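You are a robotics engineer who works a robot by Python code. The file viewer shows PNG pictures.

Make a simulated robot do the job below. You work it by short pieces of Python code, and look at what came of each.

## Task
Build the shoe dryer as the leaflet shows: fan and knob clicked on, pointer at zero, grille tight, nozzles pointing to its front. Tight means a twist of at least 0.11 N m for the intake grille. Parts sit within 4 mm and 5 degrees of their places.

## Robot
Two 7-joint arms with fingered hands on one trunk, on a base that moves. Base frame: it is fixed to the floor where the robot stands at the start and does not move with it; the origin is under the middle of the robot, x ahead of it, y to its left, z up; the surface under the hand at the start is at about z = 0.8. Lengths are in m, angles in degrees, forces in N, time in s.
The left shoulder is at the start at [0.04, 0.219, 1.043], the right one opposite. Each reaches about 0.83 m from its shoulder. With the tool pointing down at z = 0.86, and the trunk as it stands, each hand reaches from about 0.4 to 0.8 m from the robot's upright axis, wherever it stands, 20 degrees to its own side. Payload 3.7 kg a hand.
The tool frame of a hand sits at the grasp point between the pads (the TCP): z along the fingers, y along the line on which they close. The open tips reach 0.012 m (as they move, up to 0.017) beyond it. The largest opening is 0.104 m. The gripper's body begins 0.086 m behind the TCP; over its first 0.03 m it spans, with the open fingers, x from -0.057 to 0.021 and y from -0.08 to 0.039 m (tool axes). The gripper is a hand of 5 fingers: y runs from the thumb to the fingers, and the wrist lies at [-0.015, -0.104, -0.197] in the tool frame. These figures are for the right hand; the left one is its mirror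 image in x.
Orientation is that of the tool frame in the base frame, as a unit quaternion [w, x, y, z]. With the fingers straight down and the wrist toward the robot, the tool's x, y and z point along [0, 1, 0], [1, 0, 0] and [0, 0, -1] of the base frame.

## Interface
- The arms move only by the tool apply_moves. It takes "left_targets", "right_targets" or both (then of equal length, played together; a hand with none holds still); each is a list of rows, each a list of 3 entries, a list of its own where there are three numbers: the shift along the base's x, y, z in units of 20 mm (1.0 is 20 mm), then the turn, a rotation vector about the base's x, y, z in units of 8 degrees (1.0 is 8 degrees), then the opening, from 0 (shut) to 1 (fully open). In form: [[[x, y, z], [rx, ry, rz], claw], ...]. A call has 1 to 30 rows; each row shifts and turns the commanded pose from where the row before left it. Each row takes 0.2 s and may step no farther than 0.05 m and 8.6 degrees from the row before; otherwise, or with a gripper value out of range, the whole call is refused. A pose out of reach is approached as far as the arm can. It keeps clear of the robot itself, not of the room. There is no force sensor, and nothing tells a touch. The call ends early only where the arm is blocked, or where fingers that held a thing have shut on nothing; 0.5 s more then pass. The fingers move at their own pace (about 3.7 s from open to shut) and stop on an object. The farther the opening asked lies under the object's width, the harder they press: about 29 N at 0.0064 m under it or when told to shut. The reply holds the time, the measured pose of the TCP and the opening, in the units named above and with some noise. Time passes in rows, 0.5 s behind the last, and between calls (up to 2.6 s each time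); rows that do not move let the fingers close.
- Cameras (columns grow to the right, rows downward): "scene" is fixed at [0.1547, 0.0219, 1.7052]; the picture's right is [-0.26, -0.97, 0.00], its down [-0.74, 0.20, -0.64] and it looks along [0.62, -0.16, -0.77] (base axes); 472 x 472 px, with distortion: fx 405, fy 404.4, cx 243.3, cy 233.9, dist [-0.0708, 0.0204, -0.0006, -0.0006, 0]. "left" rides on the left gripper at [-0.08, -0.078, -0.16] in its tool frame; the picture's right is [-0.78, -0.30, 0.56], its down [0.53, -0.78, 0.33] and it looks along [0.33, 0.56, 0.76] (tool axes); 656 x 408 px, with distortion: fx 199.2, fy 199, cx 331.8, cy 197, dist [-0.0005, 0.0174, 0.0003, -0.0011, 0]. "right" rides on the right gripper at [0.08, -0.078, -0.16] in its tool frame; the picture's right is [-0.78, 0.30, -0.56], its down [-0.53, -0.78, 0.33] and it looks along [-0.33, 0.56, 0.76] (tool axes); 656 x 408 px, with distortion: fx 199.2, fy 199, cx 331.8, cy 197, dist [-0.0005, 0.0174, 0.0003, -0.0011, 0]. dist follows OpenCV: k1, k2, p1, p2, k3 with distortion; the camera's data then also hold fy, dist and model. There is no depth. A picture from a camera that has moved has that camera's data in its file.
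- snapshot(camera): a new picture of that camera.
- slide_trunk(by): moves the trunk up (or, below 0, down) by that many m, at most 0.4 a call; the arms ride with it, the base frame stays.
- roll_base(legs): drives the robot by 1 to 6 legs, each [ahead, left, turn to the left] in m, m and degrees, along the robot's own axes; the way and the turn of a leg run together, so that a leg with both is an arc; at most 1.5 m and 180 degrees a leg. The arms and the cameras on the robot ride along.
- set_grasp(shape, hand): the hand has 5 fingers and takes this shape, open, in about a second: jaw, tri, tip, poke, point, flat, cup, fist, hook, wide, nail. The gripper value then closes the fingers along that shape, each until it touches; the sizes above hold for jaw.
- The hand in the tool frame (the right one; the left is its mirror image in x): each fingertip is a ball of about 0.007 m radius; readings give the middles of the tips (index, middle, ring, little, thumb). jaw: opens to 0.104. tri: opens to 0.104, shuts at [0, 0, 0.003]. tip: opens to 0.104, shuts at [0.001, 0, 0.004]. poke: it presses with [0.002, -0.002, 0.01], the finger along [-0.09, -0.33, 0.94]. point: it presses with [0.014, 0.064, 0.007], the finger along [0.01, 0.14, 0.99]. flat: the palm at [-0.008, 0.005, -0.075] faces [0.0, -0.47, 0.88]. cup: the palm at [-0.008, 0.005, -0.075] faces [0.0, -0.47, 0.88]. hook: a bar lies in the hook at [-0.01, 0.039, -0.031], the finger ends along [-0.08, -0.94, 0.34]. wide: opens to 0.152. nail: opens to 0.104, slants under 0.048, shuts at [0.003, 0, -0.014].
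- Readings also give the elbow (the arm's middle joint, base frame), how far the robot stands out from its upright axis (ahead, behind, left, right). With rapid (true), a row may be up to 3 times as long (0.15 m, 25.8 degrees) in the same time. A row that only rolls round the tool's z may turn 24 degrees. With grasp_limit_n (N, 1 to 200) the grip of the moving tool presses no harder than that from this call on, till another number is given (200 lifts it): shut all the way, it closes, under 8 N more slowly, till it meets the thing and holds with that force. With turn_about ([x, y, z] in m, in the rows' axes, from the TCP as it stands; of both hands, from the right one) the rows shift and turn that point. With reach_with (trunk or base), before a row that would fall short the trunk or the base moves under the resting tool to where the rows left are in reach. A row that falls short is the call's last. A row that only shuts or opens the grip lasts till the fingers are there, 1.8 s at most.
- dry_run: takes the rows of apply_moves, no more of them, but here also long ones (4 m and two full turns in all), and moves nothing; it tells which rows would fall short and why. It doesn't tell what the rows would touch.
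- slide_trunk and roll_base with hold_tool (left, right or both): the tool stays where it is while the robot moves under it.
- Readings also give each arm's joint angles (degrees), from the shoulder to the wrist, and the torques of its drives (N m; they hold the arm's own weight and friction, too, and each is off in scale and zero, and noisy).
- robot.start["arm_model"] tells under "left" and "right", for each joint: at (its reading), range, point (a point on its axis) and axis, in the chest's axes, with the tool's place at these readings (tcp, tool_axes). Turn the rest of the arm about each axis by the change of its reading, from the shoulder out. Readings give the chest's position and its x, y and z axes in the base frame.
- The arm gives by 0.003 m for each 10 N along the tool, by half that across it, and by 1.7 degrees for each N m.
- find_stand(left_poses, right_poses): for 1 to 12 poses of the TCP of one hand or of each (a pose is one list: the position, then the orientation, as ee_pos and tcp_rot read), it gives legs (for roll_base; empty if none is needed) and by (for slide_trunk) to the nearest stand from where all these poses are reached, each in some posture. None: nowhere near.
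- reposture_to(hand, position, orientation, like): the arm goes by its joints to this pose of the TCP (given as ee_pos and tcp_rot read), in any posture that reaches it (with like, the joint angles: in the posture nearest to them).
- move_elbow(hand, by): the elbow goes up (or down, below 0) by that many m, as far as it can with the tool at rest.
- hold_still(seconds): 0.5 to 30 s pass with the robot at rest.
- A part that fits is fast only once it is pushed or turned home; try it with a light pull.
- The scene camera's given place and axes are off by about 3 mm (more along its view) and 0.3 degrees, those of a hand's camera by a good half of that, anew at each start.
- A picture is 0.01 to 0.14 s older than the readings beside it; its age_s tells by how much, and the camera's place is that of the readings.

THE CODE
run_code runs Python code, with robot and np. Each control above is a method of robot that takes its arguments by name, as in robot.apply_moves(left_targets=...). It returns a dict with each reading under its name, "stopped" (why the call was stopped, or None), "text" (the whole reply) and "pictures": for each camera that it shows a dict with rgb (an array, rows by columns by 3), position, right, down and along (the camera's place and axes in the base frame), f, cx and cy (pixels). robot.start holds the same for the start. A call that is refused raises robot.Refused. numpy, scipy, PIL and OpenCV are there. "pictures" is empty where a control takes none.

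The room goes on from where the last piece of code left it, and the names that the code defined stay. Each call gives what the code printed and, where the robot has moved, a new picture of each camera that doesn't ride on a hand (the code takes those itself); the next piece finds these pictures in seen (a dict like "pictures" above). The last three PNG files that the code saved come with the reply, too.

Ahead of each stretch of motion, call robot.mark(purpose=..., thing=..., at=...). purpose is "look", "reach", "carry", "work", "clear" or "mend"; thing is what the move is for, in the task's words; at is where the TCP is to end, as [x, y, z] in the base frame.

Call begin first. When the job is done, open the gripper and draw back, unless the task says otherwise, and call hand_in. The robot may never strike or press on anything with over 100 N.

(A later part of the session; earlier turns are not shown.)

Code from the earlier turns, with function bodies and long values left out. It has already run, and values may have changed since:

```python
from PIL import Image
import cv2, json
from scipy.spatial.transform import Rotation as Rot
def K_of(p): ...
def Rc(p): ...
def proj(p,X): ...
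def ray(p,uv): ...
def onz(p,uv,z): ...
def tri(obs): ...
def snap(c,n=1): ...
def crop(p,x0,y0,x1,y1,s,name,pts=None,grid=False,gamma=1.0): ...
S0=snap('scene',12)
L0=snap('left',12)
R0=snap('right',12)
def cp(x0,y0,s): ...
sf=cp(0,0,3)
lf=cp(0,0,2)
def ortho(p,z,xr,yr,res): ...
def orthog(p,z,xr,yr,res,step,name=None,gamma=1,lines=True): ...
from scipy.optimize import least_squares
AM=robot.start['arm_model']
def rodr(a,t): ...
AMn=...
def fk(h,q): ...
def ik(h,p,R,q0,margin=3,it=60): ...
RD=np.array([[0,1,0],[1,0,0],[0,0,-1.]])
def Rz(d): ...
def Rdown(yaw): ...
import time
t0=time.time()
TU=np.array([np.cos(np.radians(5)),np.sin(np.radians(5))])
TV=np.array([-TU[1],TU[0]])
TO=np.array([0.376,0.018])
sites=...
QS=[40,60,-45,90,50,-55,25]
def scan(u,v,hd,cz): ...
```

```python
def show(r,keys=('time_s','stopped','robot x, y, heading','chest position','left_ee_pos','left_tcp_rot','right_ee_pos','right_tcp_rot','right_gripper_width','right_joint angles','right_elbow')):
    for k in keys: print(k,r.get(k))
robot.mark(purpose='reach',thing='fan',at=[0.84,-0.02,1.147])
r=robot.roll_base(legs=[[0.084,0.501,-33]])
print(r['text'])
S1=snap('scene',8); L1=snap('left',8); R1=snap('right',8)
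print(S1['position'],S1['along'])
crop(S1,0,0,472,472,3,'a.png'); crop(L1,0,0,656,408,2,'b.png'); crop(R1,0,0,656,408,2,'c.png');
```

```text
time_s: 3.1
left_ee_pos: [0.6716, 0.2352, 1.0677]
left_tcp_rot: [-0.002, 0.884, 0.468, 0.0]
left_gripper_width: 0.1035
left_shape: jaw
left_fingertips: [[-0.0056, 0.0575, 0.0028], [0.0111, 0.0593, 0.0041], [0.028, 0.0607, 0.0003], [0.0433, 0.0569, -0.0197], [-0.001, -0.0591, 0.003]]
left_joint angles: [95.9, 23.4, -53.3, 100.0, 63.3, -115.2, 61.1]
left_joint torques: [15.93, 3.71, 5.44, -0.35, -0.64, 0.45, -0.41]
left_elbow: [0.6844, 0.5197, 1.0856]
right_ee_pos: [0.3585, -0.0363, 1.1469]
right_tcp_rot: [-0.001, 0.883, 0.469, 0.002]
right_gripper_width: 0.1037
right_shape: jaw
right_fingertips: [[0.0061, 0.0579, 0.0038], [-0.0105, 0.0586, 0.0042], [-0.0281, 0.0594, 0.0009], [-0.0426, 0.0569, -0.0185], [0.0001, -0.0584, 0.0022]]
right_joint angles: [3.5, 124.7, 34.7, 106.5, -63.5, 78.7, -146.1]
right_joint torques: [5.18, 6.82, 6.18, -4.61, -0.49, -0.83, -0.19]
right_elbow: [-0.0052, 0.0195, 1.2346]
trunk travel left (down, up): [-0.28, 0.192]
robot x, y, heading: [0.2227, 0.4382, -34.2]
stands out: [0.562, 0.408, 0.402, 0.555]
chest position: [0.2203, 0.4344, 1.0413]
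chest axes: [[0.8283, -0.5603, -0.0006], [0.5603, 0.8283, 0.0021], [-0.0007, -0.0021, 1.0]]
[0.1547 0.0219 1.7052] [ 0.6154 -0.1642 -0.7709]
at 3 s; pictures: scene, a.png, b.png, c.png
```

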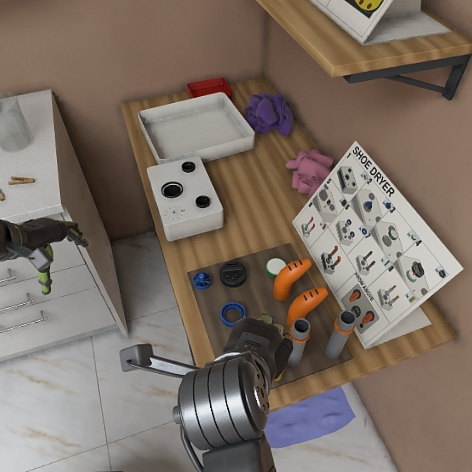

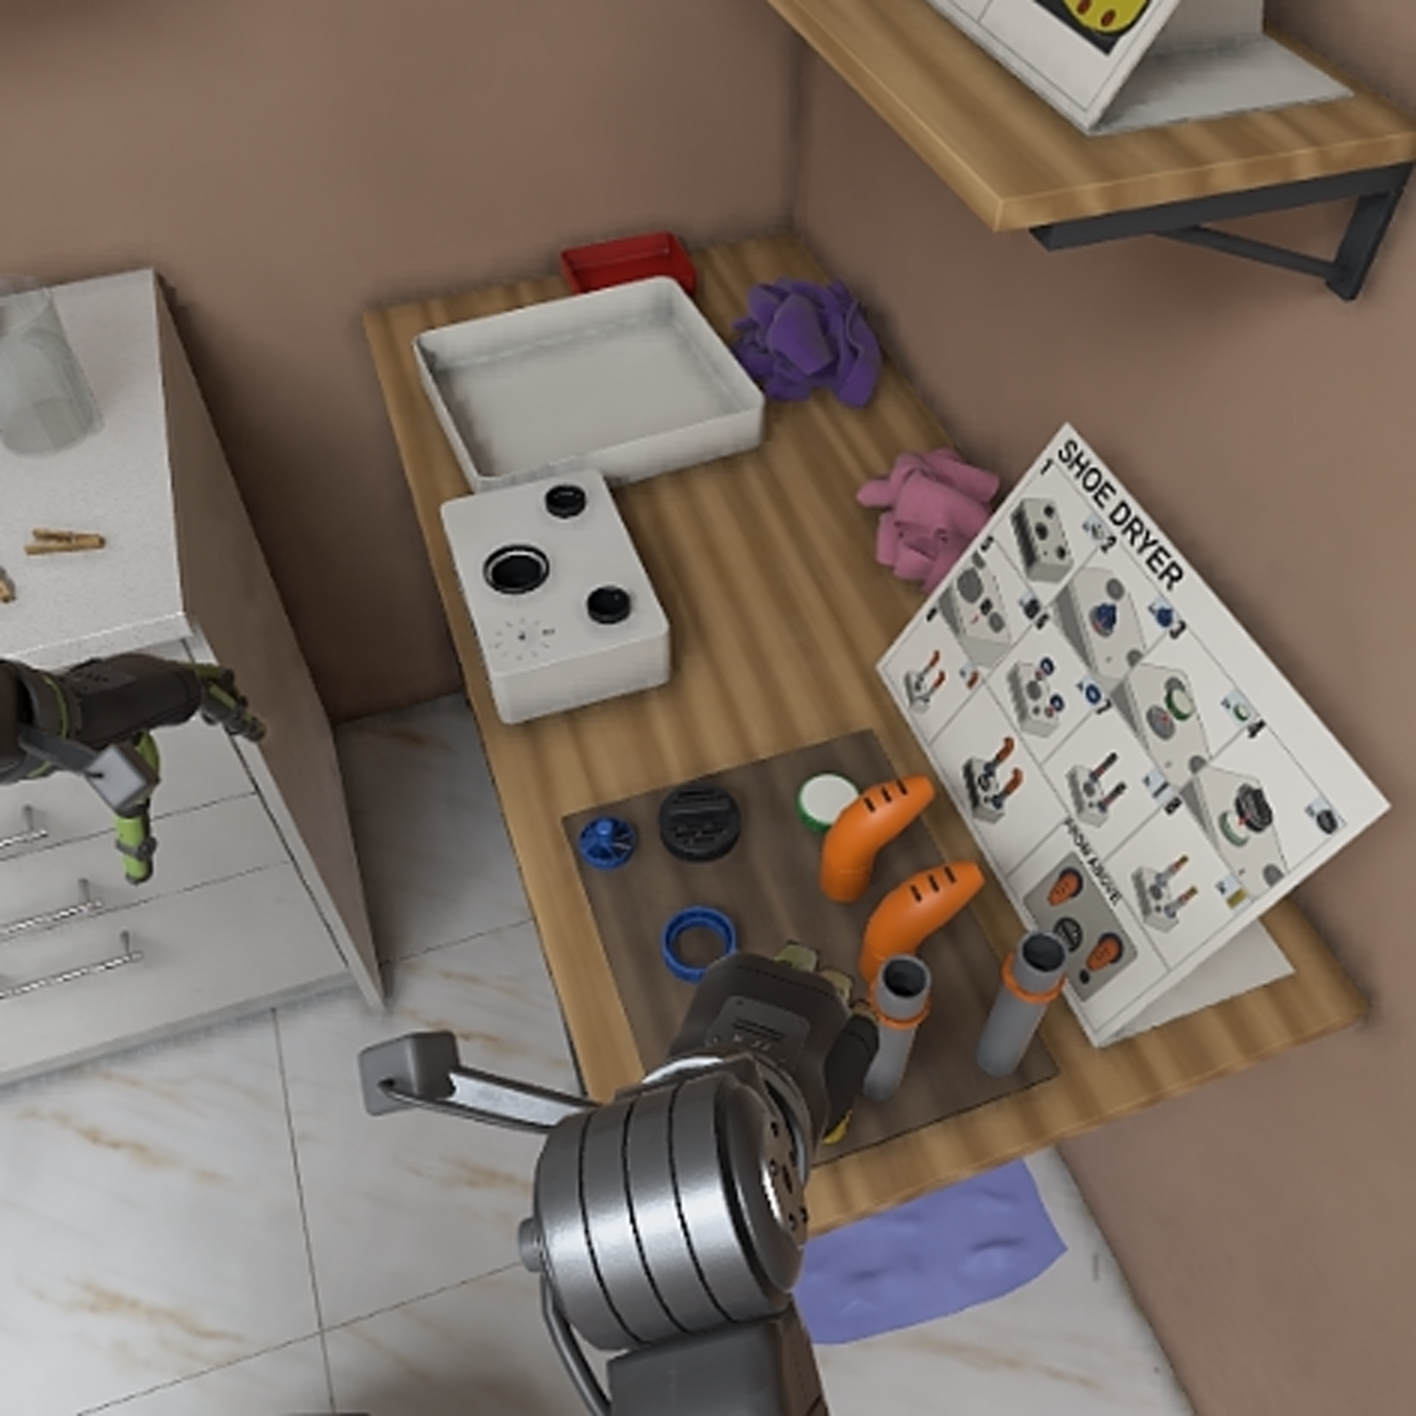

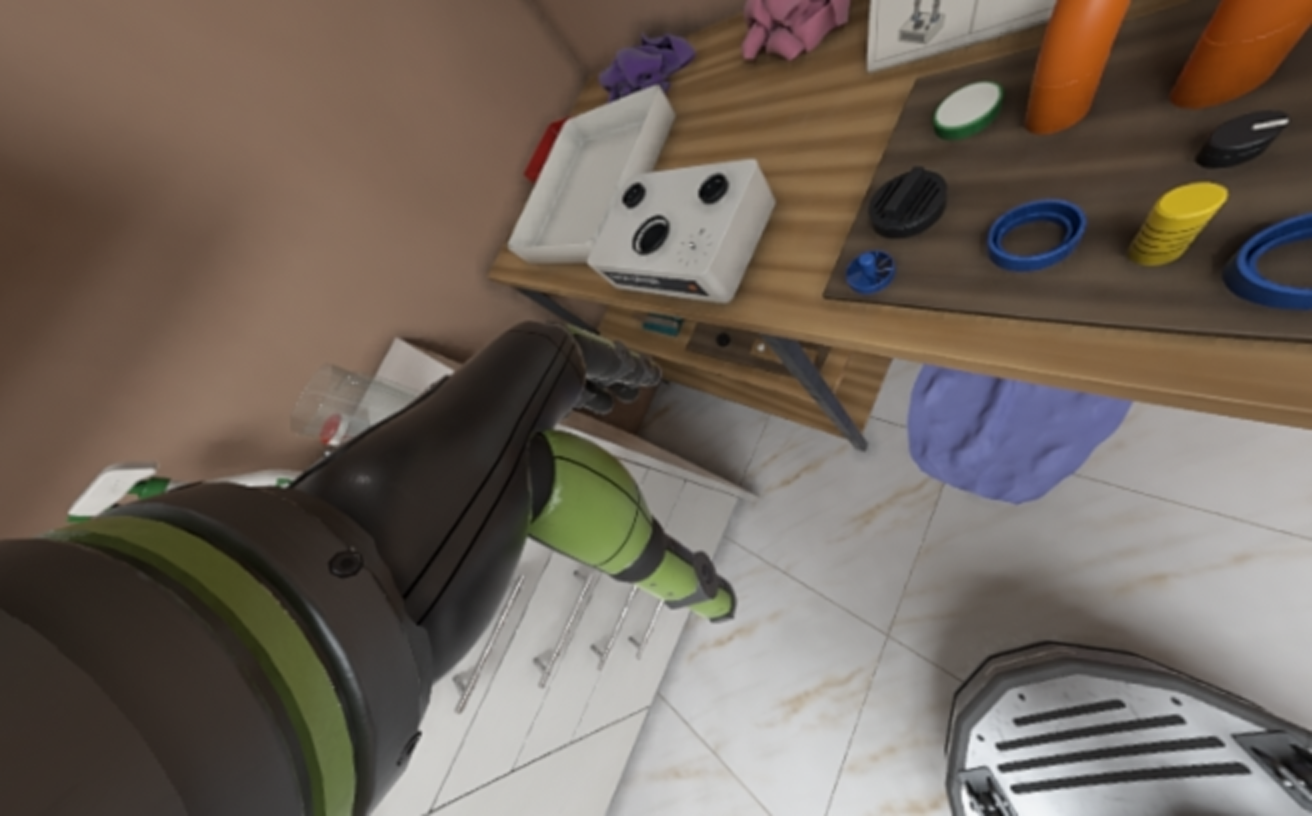

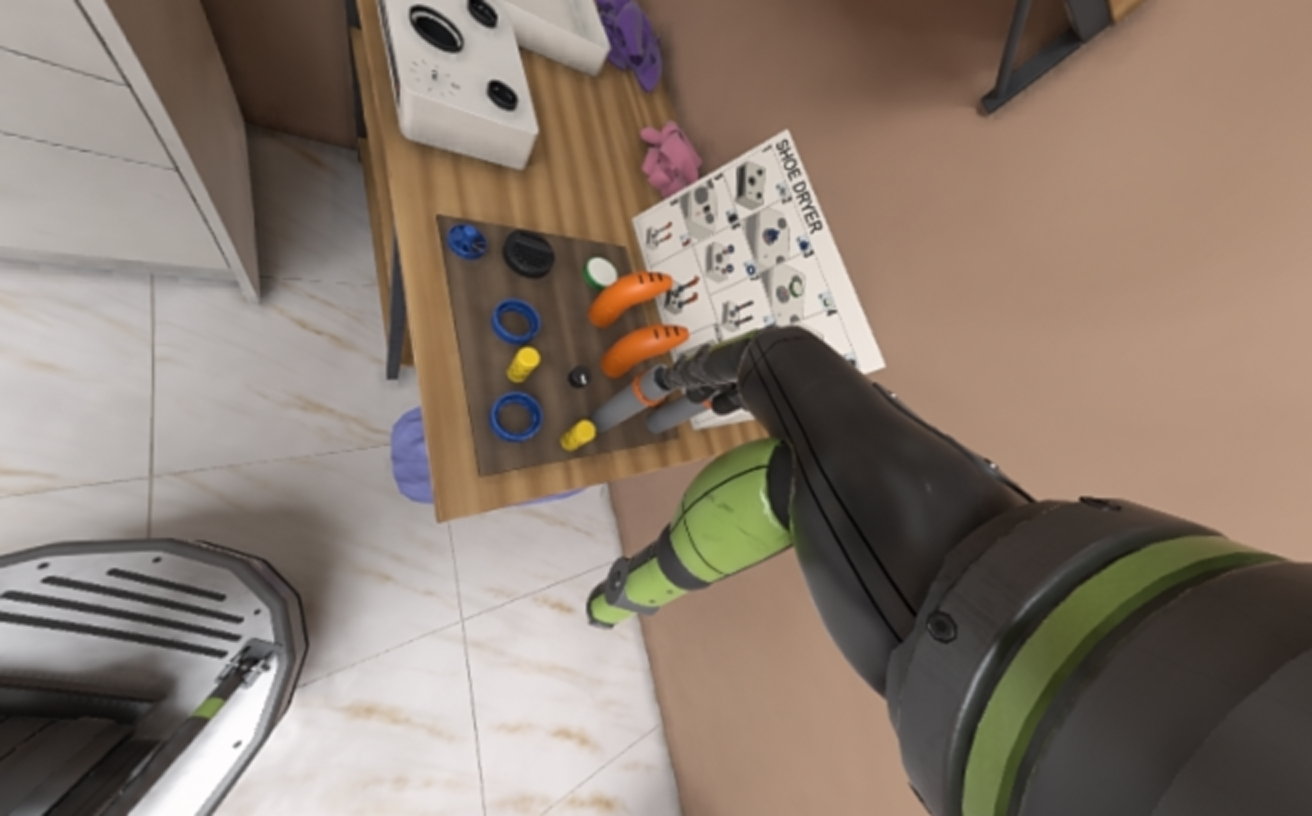

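```python
print('handle bottom',tri([(S1,sf(143,956)),(L1,lf(668,598))]))
print('handle2',tri([(S1,sf(101,906)),(L1,lf(636,587))]))
print('handle3',tri([(S1,sf(47,835)),(L1,lf(590,572))]))
print('cab foot',tri([(S1,sf(383,1011)),(L1,lf(757,498)),(R1,lf(259,301))]))
print('leg foot',tri([(S1,sf(582,1096)),(L1,lf(862,449)),(R1,lf(392,378))]))
print('base pts',onz(L1,[lf(946,760),lf(952,700),lf(990,660),lf(1060,643),lf(1140,655),lf(1230,695)],0.218)-[0.2227,0.4382,0])
BL,_=tri([(S1,sf(877,666)),(L1,lf(868,71)),(R1,lf(632,219))]); TL,_=tri([(S1,sf(1066,422)),(R1,lf(787,129)),(R0,cp(270,100,8)(1104,103))]); TR,_=tri([(S1,sf(1391,805)),(R1,lf(885,366))]); BR,_=tri([(S1,sf(1097,1046)),(R1,lf(697,430)),(R0,cp(270,100,8)(73,1134))])
print(BL,TL,TR,BR)
def rect(p,TL,TR,BL,W=1400,H=1000,m=0.03):
    a,b=np.meshgrid(np.linspace(-m,1+m,W),np.linspace(-m,1+m,H))
    X=TL+a.reshape(-1,1)*(TR-TL)+b.reshape(-1,1)*(BL-TL)
    uv=proj(p,X).astype(np.float32)
    return cv2.remap(p['rgb'],uv[:,0].reshape(H,W),uv[:,1].reshape(H,W),cv2.INTER_LANCZOS4)
Image.fromarray(rect(S1,TL,TR,BL)).save('a.png')
crop(L1,280,60,480,200,7,'b.png',grid=20)
crop(L1,410,20,656,170,6,'c.png',grid=20,gamma=0.7);
```

```text
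handle bottom (array([0.8303, 0.4418, 0.6707]), [array([-5.4, -1.6]), array([ 4.5, -3. ])])
handle2 (array([0.8846, 0.4699, 0.6825]), [array([-1.9, -0.8]), array([ 1.7, -0.9])])
handle3 (array([1.0577, 0.5706, 0.5856]), [array([0.3, 0.4]), array([-0.4, -0. ])])
cab foot (array([ 1.0734,  0.3204, -0.0223]), [array([2. , 0.2]), array([-0.1, -0.4]), array([-3.1, -0.6])])
leg foot (array([0.8533, 0.0447, 0.0094]), [array([ 2.8, -0.6]), array([ 0.7, -0.1]), array([-3. , -0.6])])
base pts [[ 0.2478  0.0724  0.218 ]
 [ 0.2705 -0.0158  0.218 ]
 [ 0.2504 -0.1116  0.218 ]
 [ 0.1909 -0.1978  0.218 ]
 [ 0.1223 -0.2421  0.218 ]
 [ 0.0541 -0.2517  0.218 ]]
[ 0.8802 -0.3234  0.8021] [ 0.8913 -0.473   1.0652] [ 0.4702 -0.5066  1.0665] [ 0.4534 -0.3552  0.8185]
at 3 s; pictures: a.png, b.png, c.png
```

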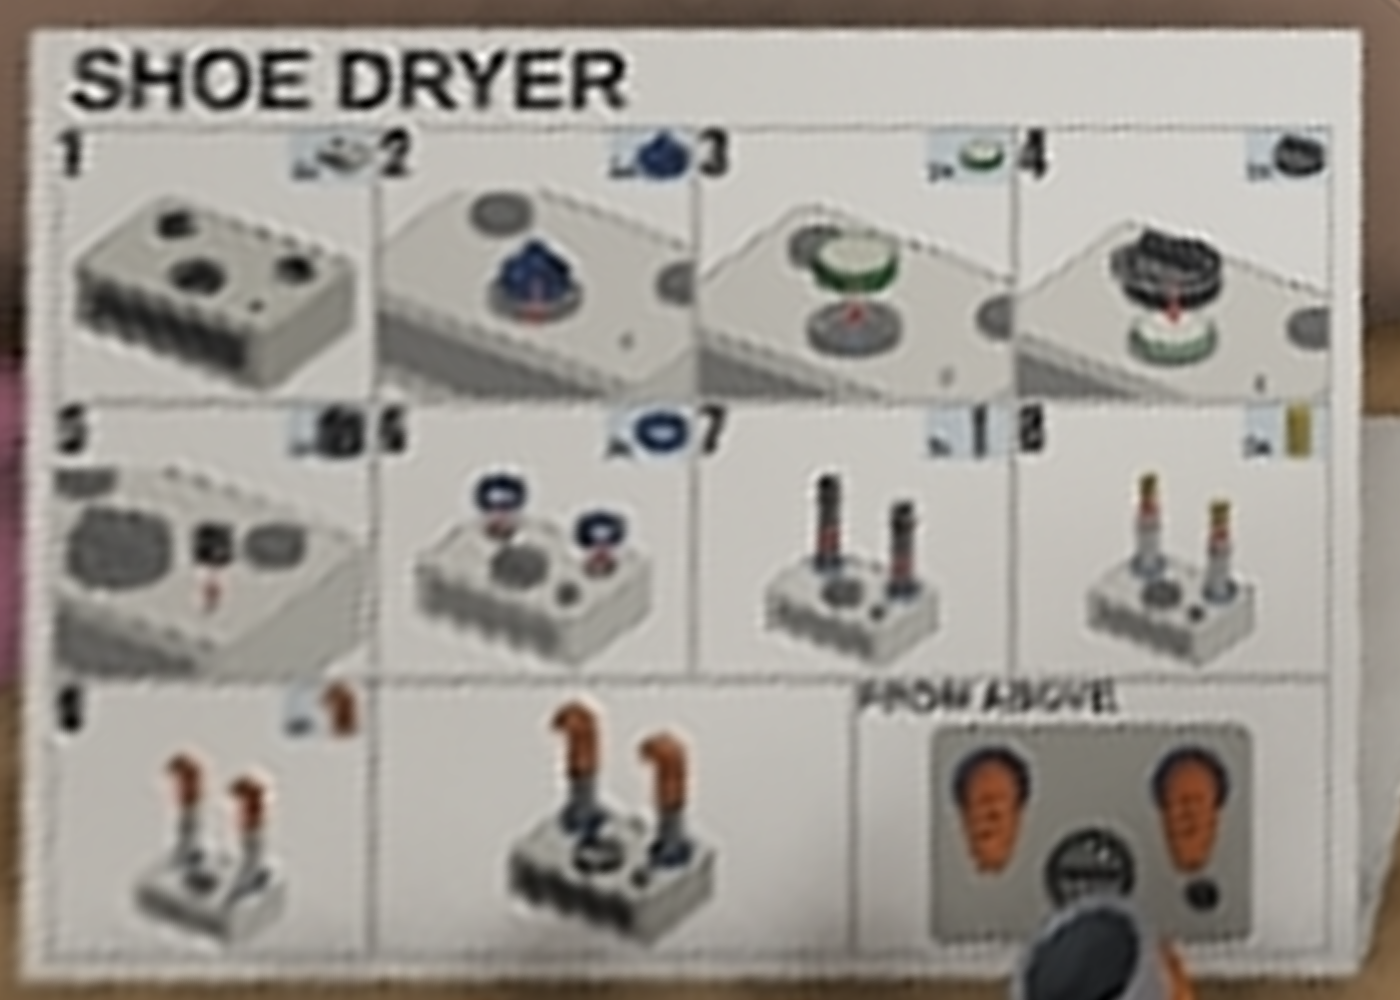

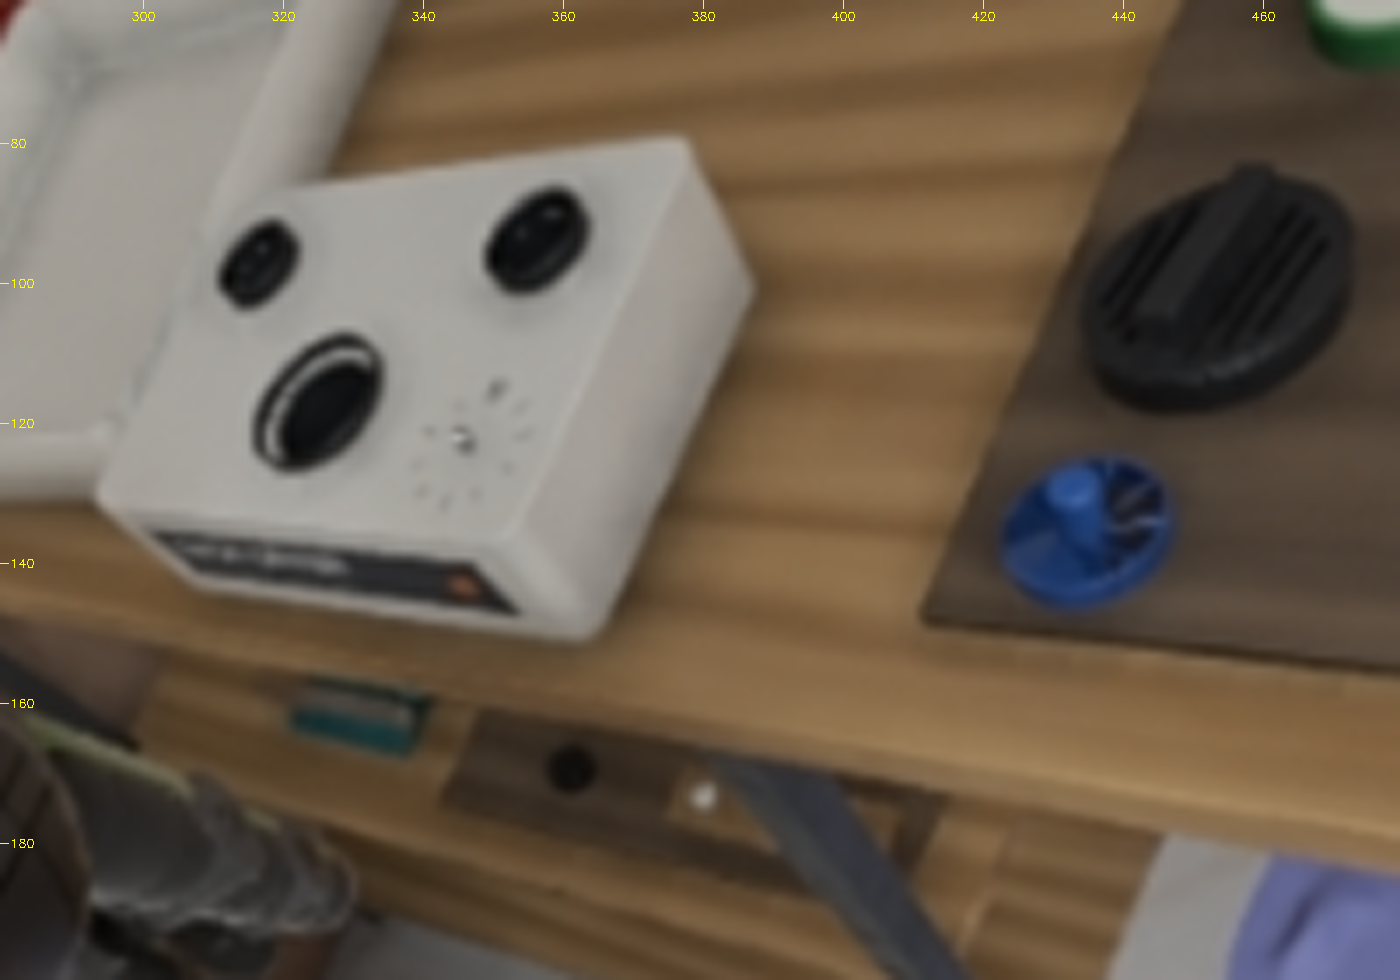

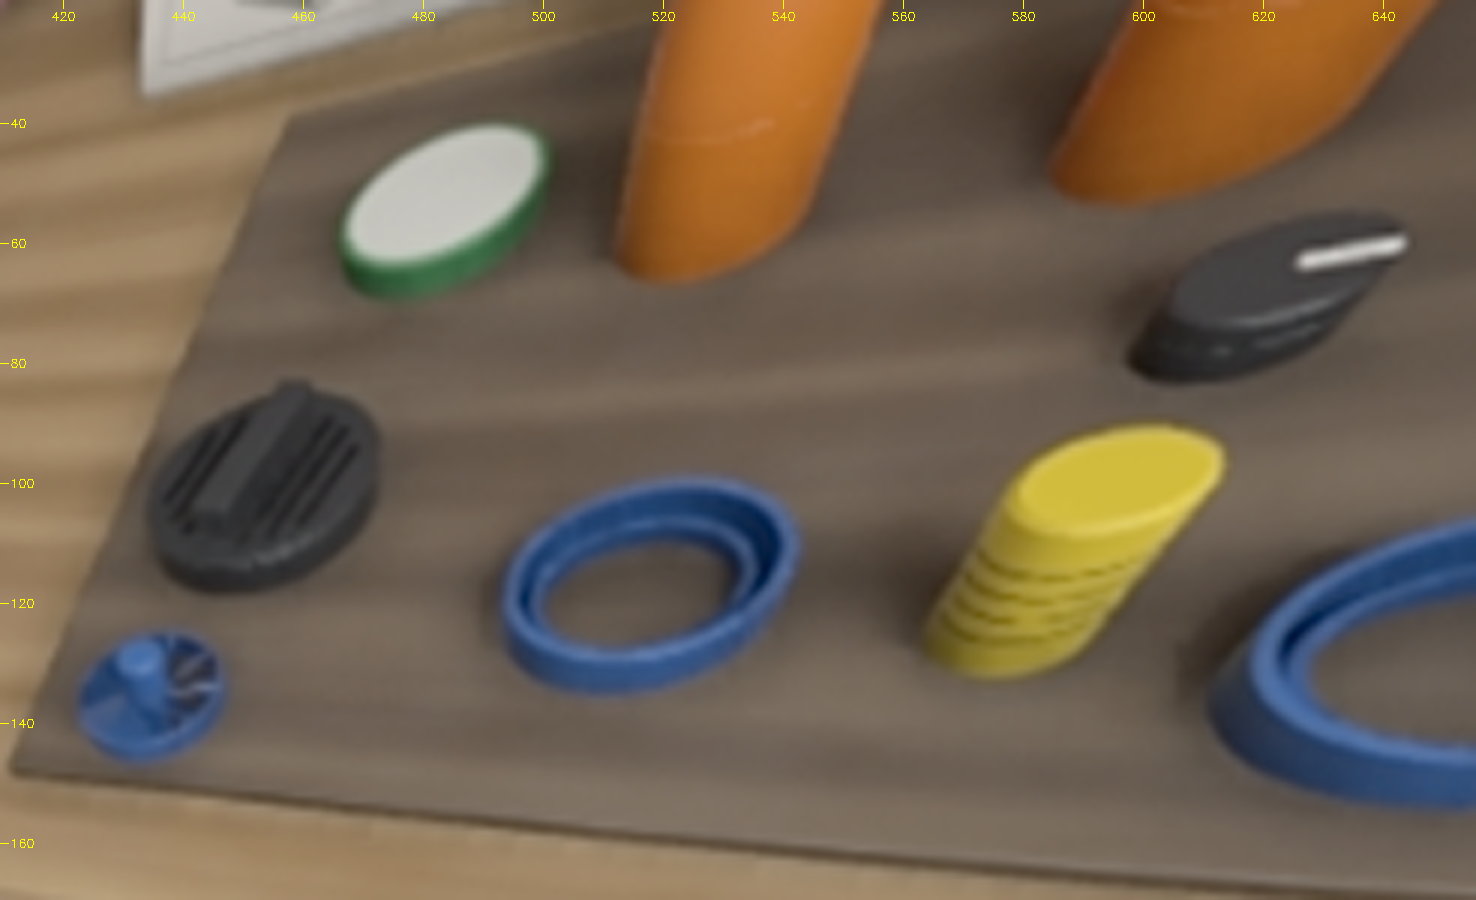

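```python
r=robot.roll_base(legs=[[0.380,0.266,0]])
print(r['text'])
L2=snap('left',8); R2=snap('right',8)
crop(L2,0,0,656,408,2,'b.png'); crop(R2,0,0,656,408,2,'c.png');
```

```text
time_s: 6.3
left_ee_pos: [1.1306, 0.2473, 1.0666]
left_tcp_rot: [-0.001, 0.885, 0.466, 0.0]
left_gripper_width: 0.1035
left_shape: jaw
left_fingertips: [[-0.0056, 0.0575, 0.0028], [0.0111, 0.0593, 0.0041], [0.028, 0.0607, 0.0003], [0.0433, 0.0569, -0.0197], [-0.001, -0.0591, 0.003]]
left_joint angles: [95.8, 23.4, -53.3, 99.9, 63.3, -115.2, 61.1]
left_joint torques: [15.65, 3.45, 5.18, -0.35, -0.65, 0.44, -0.39]
left_elbow: [1.1422, 0.5338, 1.0843]
right_ee_pos: [0.8162, -0.0219, 1.1461]
right_tcp_rot: [-0.001, 0.885, 0.465, 0.0]
right_gripper_width: 0.1037
right_shape: jaw
right_fingertips: [[0.0061, 0.0579, 0.0038], [-0.0105, 0.0586, 0.0042], [-0.0281, 0.0594, 0.0009], [-0.0426, 0.0569, -0.0185], [0.0001, -0.0584, 0.0022]]
right_joint angles: [3.4, 124.8, 34.7, 106.5, -63.5, 78.7, -146.1]
right_joint torques: [6.02, 6.36, 5.94, -4.35, -0.59, -0.74, -0.16]
right_elbow: [0.4492, 0.034, 1.2316]
trunk travel left (down, up): [-0.28, 0.192]
robot x, y, heading: [0.6785, 0.4505, -34.5]
stands out: [0.563, 0.407, 0.403, 0.553]
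chest position: [0.6806, 0.4497, 1.0414]
chest axes: [[0.8245, -0.5658, -0.0014], [0.5658, 0.8245, 0.0008], [0.0007, -0.0014, 1.0]]
at 6 s; pictures: scene, b.png, c.png
```

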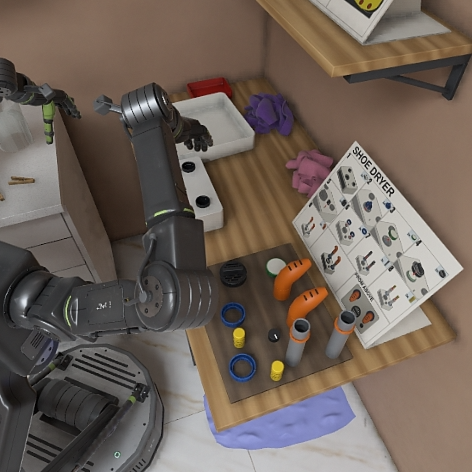

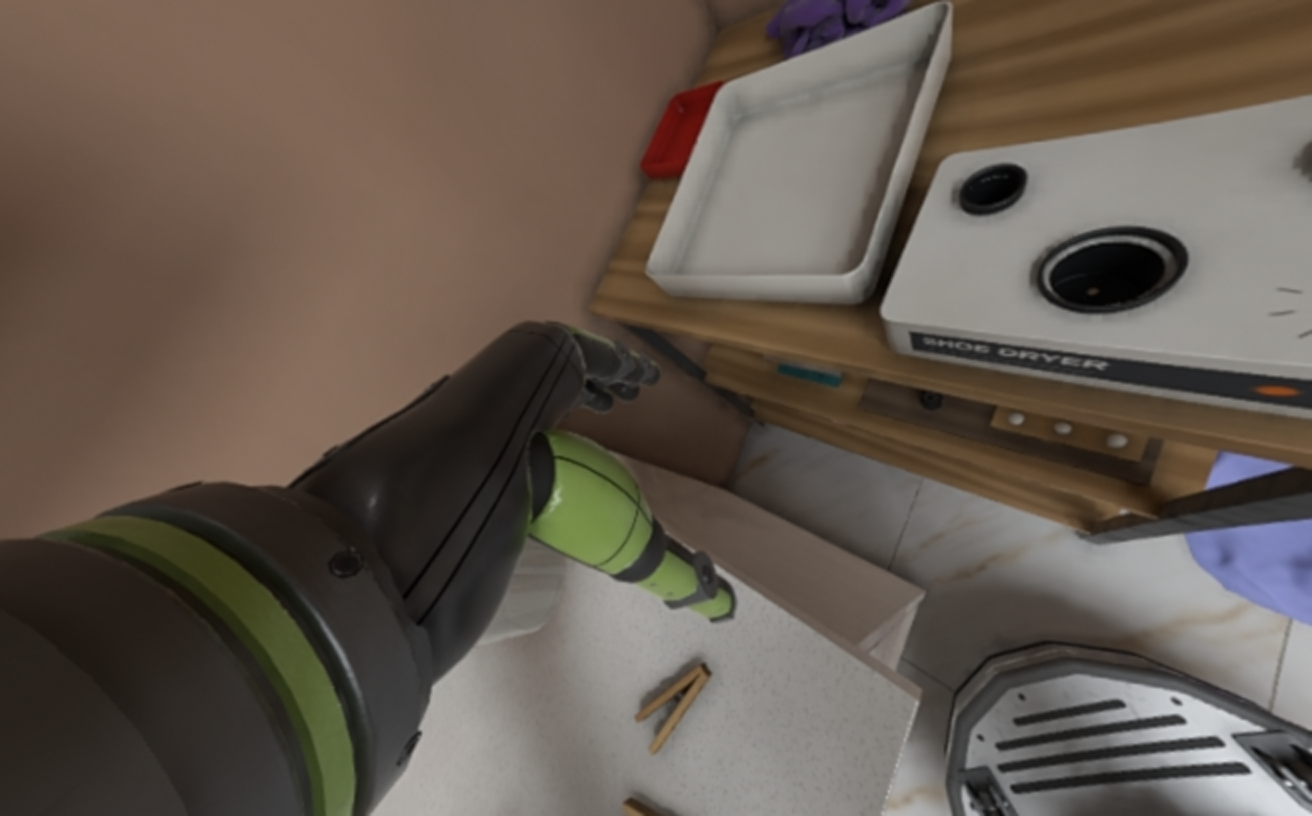

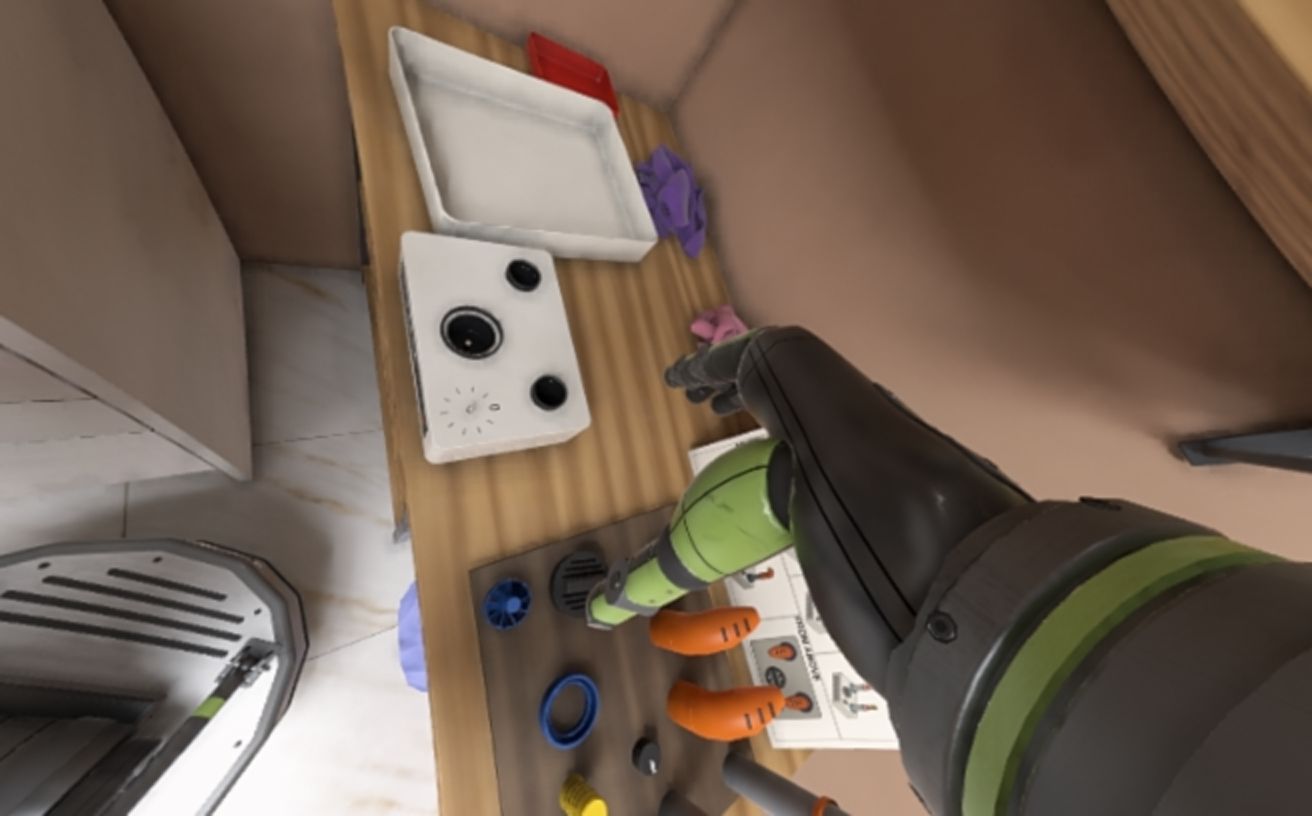

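```python
L2=snap('left',16); R2=snap('right',16)
crop(L2,460,65,656,205,7,'a.png',grid=20,gamma=0.55)
crop(R2,190,105,310,240,9,'b.png',grid=10,gamma=0.7)
crop(R2,225,260,425,408,7,'c.png',grid=20,gamma=0.7)
ps=[robot.snapshot(camera='right') for i in range(10)]
print(ps[0].keys())
print(np.std([p['pictures']['right']['position'] for p in ps],0),np.std([p['pictures']['right']['along'] for p in ps],0))
print([p['pictures']['right']['position'] for p in ps][:3])
print(ps[0]['text'])
```

```text
dict_keys(['stopped', 'text', 'taken', 'pictures'])
[0. 0. 0.] [0. 0. 0.]
[array([0.7957, 0.0879, 1.3067]), array([0.7957, 0.0879, 1.3067]), array([0.7957, 0.0879, 1.3067])]
taken
at 6 s; pictures: a.png, b.png, c.png
```

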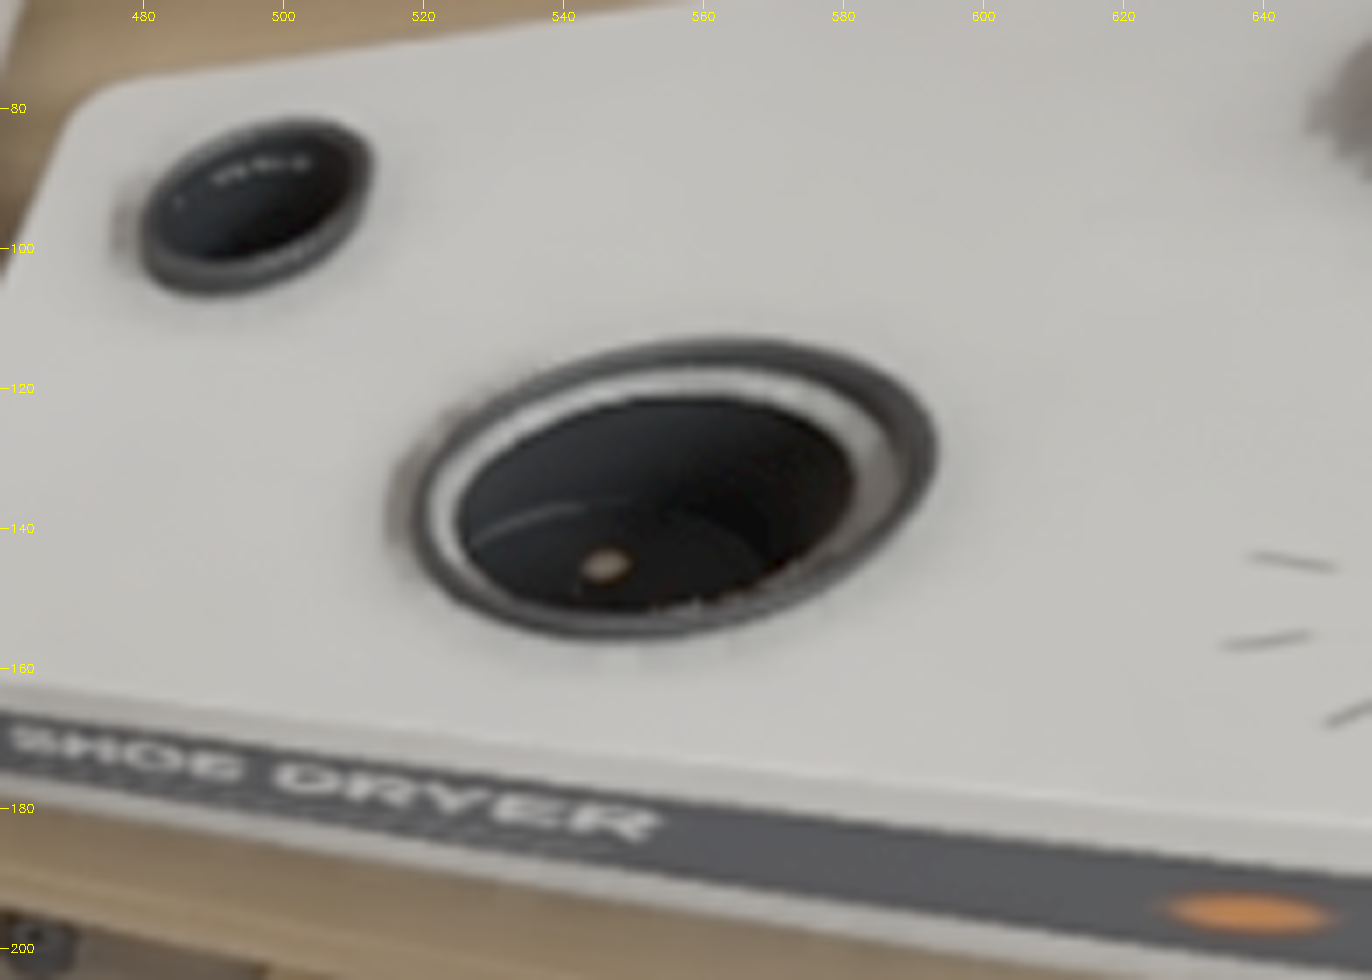

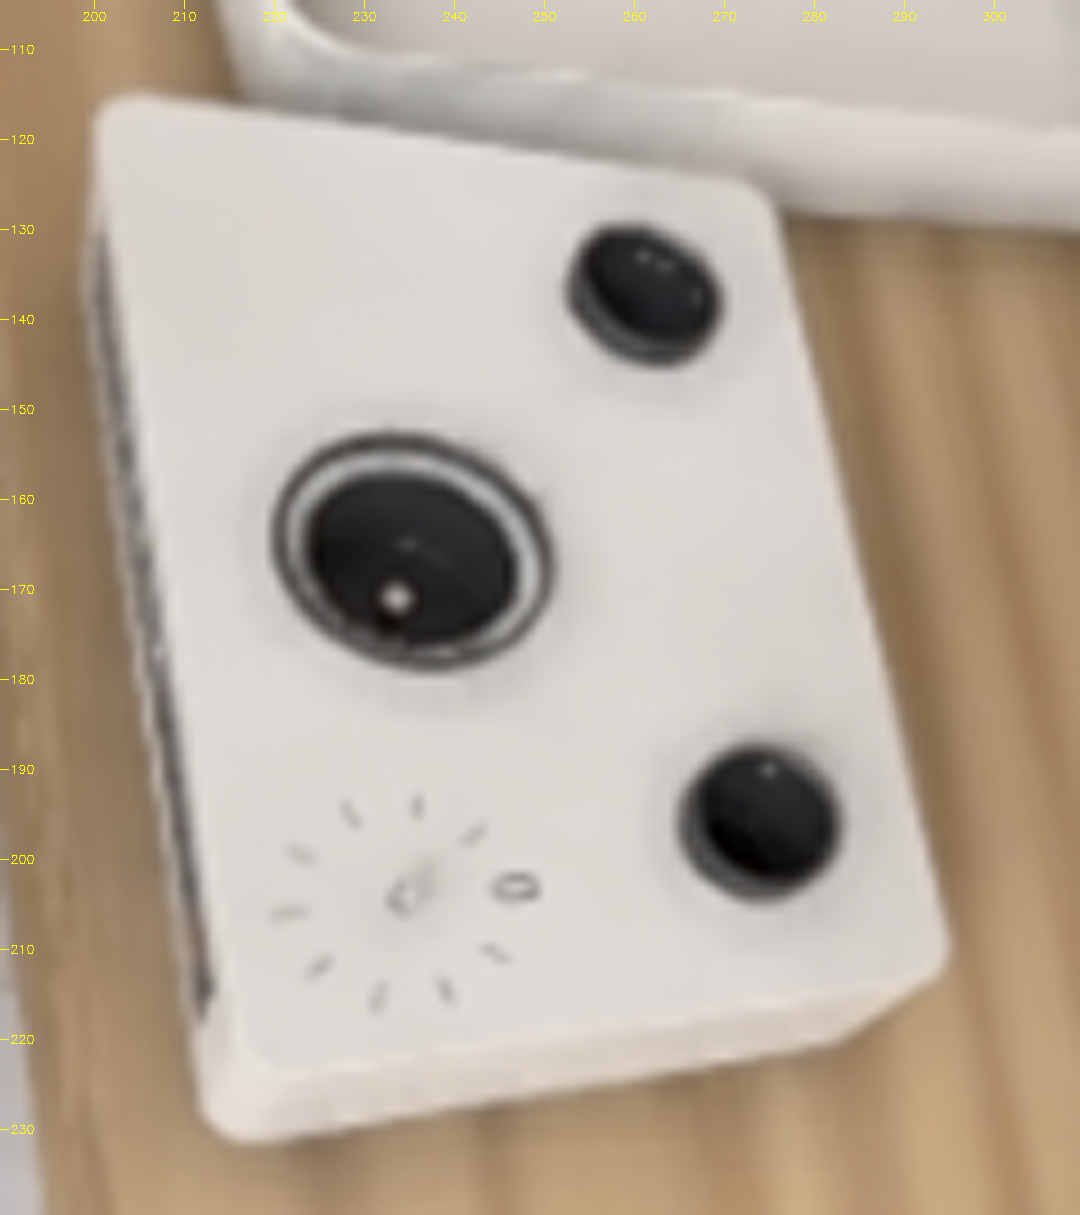

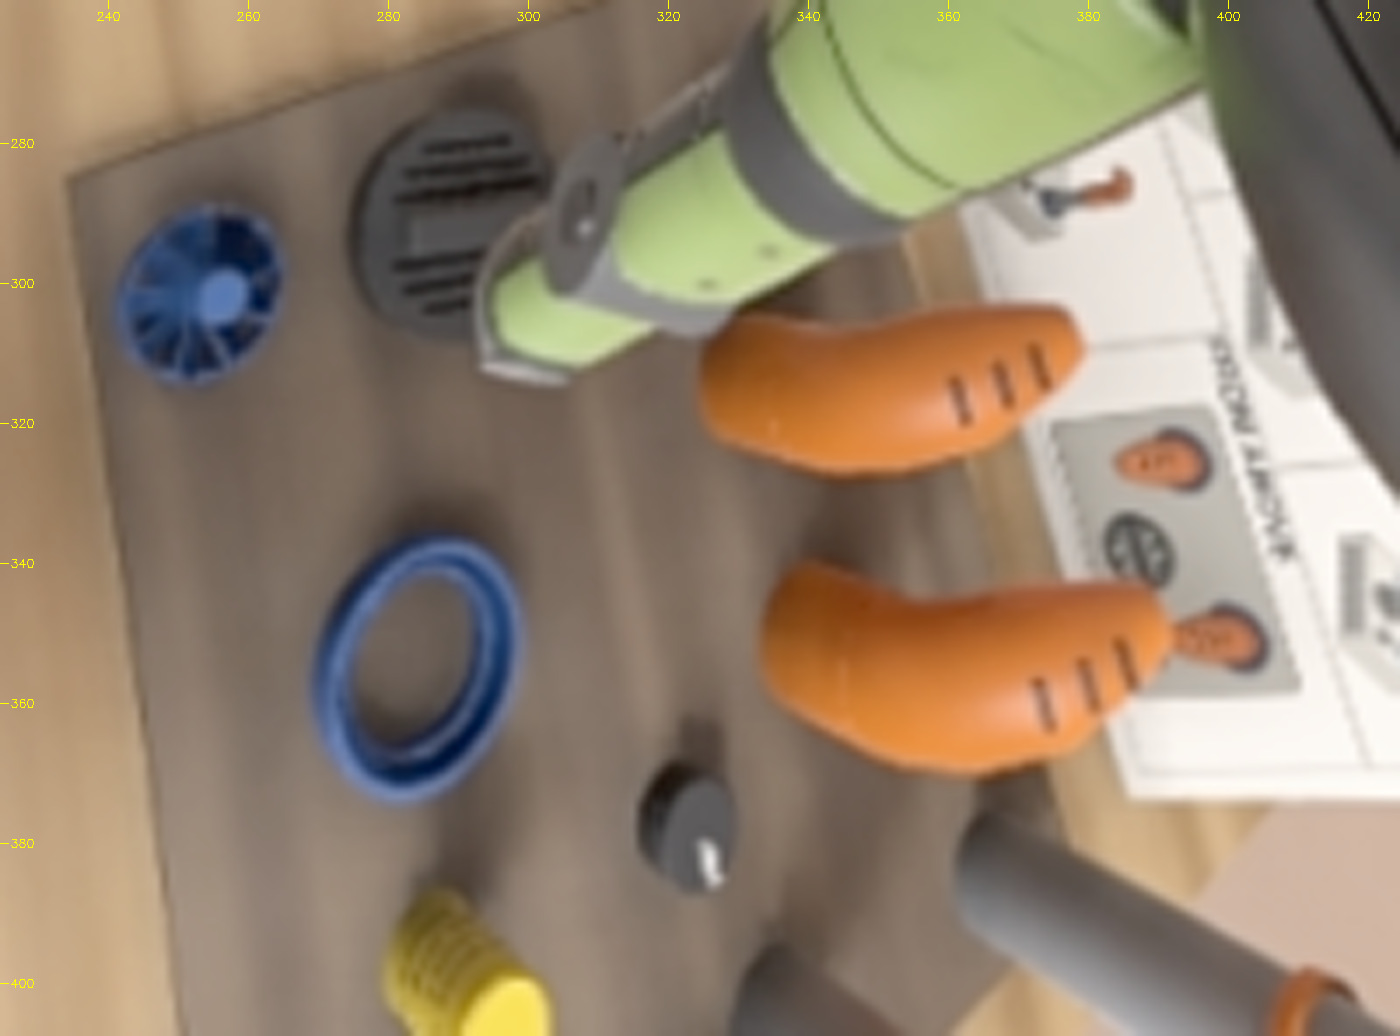

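```python
# mask of the left hand in its own picture
mk=np.zeros((408,656),np.uint8)
poly=np.array([[0,540],[130,500],[290,480],[520,318],[580,325],[662,370],[640,400],[600,420],[650,510],[715,555],[738,615],[665,610],[530,545],[435,690],[380,816],[0,816]])//2
cv2.fillPoly(mk,[poly],1); mk[0,:]=mk[-1,:]=1; mk[:,0]=mk[:,-1]=1
from scipy.ndimage import distance_transform_edt as edt, map_coordinates
mkp=np.pad(mk,300,constant_values=1); DT=edt(1-mkp)-edt(mkp)
def q2R(q): return Rot.from_quat([q[1],q[2],q[3],q[0]]).as_matrix()
def R2q(R): 
    x,y,z,w=Rot.from_matrix(R).as_quat(); return [float(w),float(x),float(y),float(z)]
CT={'left':np.array([-0.08,-0.078,-0.16]),'right':np.array([0.08,-0.078,-0.16])}
def orth(M):
    u,s,vt=np.linalg.svd(M); return u@vt
CR={'left':orth(Rc(L0)@q2R(robot.start['left_tcp_rot'])),'right':orth(Rc(R0)@q2R(robot.start['right_tcp_rot']))}
print(CR['left'],Rc(L2)@q2R(r['left_tcp_rot']),CR['right'],Rc(R2)@q2R(r['right_tcp_rot']),sep='\n')
def vcam(h,p,R):
    c=dict(L0); M=CR[h]@R.T; c['position']=p+R@CT[h]; c['right'],c['down'],c['along']=M; return c
HD=-34.5; CH=np.array([0.6806,0.4497,1.206])
tg=np.array([[1.037,0.003,0.87],[1.037,0.003,0.93],[0.95,0.012,0.87],[0.95,0.012,0.92],[0.964,-0.075,0.87],[1.125,-0.062,0.87],[0.964,-0.075,1.07],[1.125,-0.062,1.07],[1.125,-0.062,0.97]])
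hp=np.array([[0,0.065,0],[0,-0.065,0],[0.045,0.06,-0.02],[0.02,0,-0.09],[0.015,-0.104,-0.197],[-0.08,-0.078,-0.16],[0.015,-0.05,-0.14]]); hr=np.array([0.012,0.012,0.012,0.045,0.06,0.03,0.05])
def cost(q,pr=False):
    p,R,pts,ax=fk('left',q); p=CH+Rz(HD)@p; R=Rz(HD)@R; pts=CH+pts@Rz(HD).T
    c=vcam('left',p,R); cc=(tg-c['position'])@Rc(c).T
    uv=np.stack([199*cc[:,0]/np.maximum(cc[:,2],0.02)+332,199*cc[:,1]/np.maximum(cc[:,2],0.02)+197],1)
    d=map_coordinates(DT,[uv[:,1]+300,uv[:,0]+300],order=1,mode='nearest')
    W=p+hp@R.T; rng=AMn['left']['rng']
    cl1=np.hypot(*(W[:,:2]-[1.037,0.003]).T)-hr; cl2=np.hypot(*(W[:,:2]-[1.125,-0.062]).T)-hr
    res=np.r_[np.maximum(0,45-d)/20,np.maximum(0,0.175-cl1)*100,np.maximum(0,0.13-cl2)*100,np.maximum(0,0.92-(W[:,2]-hr))*100,max(0,1.03-pts[3,2])*100,max(0,1.0-pts[5,2])*100,
       np.maximum(0,rng[:,0]+12-q)/3,np.maximum(0,q-rng[:,1]+12)/3,(c['position']-[1.13,0.18,0.99])*[15,20,25],(q-np.array(r['left_joint angles']))/200]
    if pr: print(q.round(),p,Rot.from_matrix(R@Rdown(HD).T).as_rotvec(degrees=True),'cam',c['position'],'elb',pts[3],'wr',pts[5],d.round(),cl1.min(),cl2.min()); return p,R
    return res
rs=np.random.RandomState(0); sols=[]
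for i in range(14):
    s=least_squares(cost,np.array([60,20,-50,80,50,-60,50.])+rs.randn(7)*25,max_nfev=60); sols.append((s.cost,s.x))
sols.sort(key=lambda a:a[0])
for c_,q in sols[:6]: print(round(c_,2)); cost(q,True)
```

```text
[[-0.7762 -0.299   0.5551]
 [ 0.5361 -0.7764  0.3313]
 [ 0.3319  0.5548  0.7629]]
[[-0.7759 -0.2971  0.5566]
 [ 0.5354 -0.7766  0.3319]
 [ 0.3337  0.5555  0.7617]]
[[-0.7747  0.2971 -0.5582]
 [-0.5363 -0.7764  0.331 ]
 [-0.3351  0.5558  0.7608]]
[[-0.7767  0.296  -0.556 ]
 [-0.5346 -0.7766  0.3333]
 [-0.3332  0.5561  0.7614]]
2.2
[ 73.  22. -94.  48.  18.  41.  48.] [1.2365 0.0781 0.9819] [-46.814  -33.3315 -65.6068] cam [1.181  0.2646 0.9976] elb [1.1313 0.529  1.1152] wr [1.2796 0.2945 1.0195] [121. 127.  41.  66. 124. 115.  42.  65.  73.] 0.17398333468109772 0.12775449120374488
2.2
[ 73.  22. -96.  48.  20.  41.  48.] [1.2362 0.0783 0.9818] [-46.8093 -32.9947 -65.4414] cam [1.1806 0.2646 0.9984] elb [1.1321 0.5288 1.118 ] wr [1.2793 0.2946 1.0198] [121. 128.  41.  67. 124. 115.  42.  65.  73.] 0.17400861639307927 0.1277807424511006
2.24
[ 68.  25. -91.  59.  29.  30.  68.] [1.2044 0.0765 0.9792] [-59.2361  -5.3766 -42.8323] cam [1.1514 0.2556 1.0357] elb [1.13   0.5495 1.0971] wr [1.2415 0.2963 0.9991] [126. 149.  41.  45. 122.  61. 105.  79.  76.] 0.17456504887604965 0.12776549477333812
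2.32
[ 72.  28. -99.  66.  47.  26.  54.] [1.1991 0.0829 0.9776] [-57.252   -6.6576 -40.8968] cam [1.1377 0.258  1.0381] elb [1.1381 0.5602 1.1154] wr [1.2263 0.3035 1.0038] [132. 149.  41.  44. 120.  63.  97.  81.  75.] 0.1738125752094962 0.12925644315794452
2.34
[ 53.  12. -42.  45. 134. -43. -71.] [1.2159 0.0656 0.9783] [-59.8143  -1.5761 -44.8938] cam [1.176  0.2469 1.0383] elb [1.0815 0.5076 1.0297] wr [1.2671 0.2824 0.999 ] [123. 149.  43.  43. 125.  60. 109.  84.  79.] 0.17923547523548455 0.12737964874504226
2.34
[ 53.  12. -42.  45. 134. -43. -71.] [1.2159 0.0656 0.9783] [-59.8144  -1.576  -44.8954] cam [1.176  0.2469 1.0383] elb [1.0815 0.5076 1.0297] wr [1.2671 0.2824 0.999 ] [123. 149.  43.  43. 125.  60. 109.  84.  79.] 0.179238545003294 0.1273796126597662
at 6 s; pictures: none, as the robot has not moved
```

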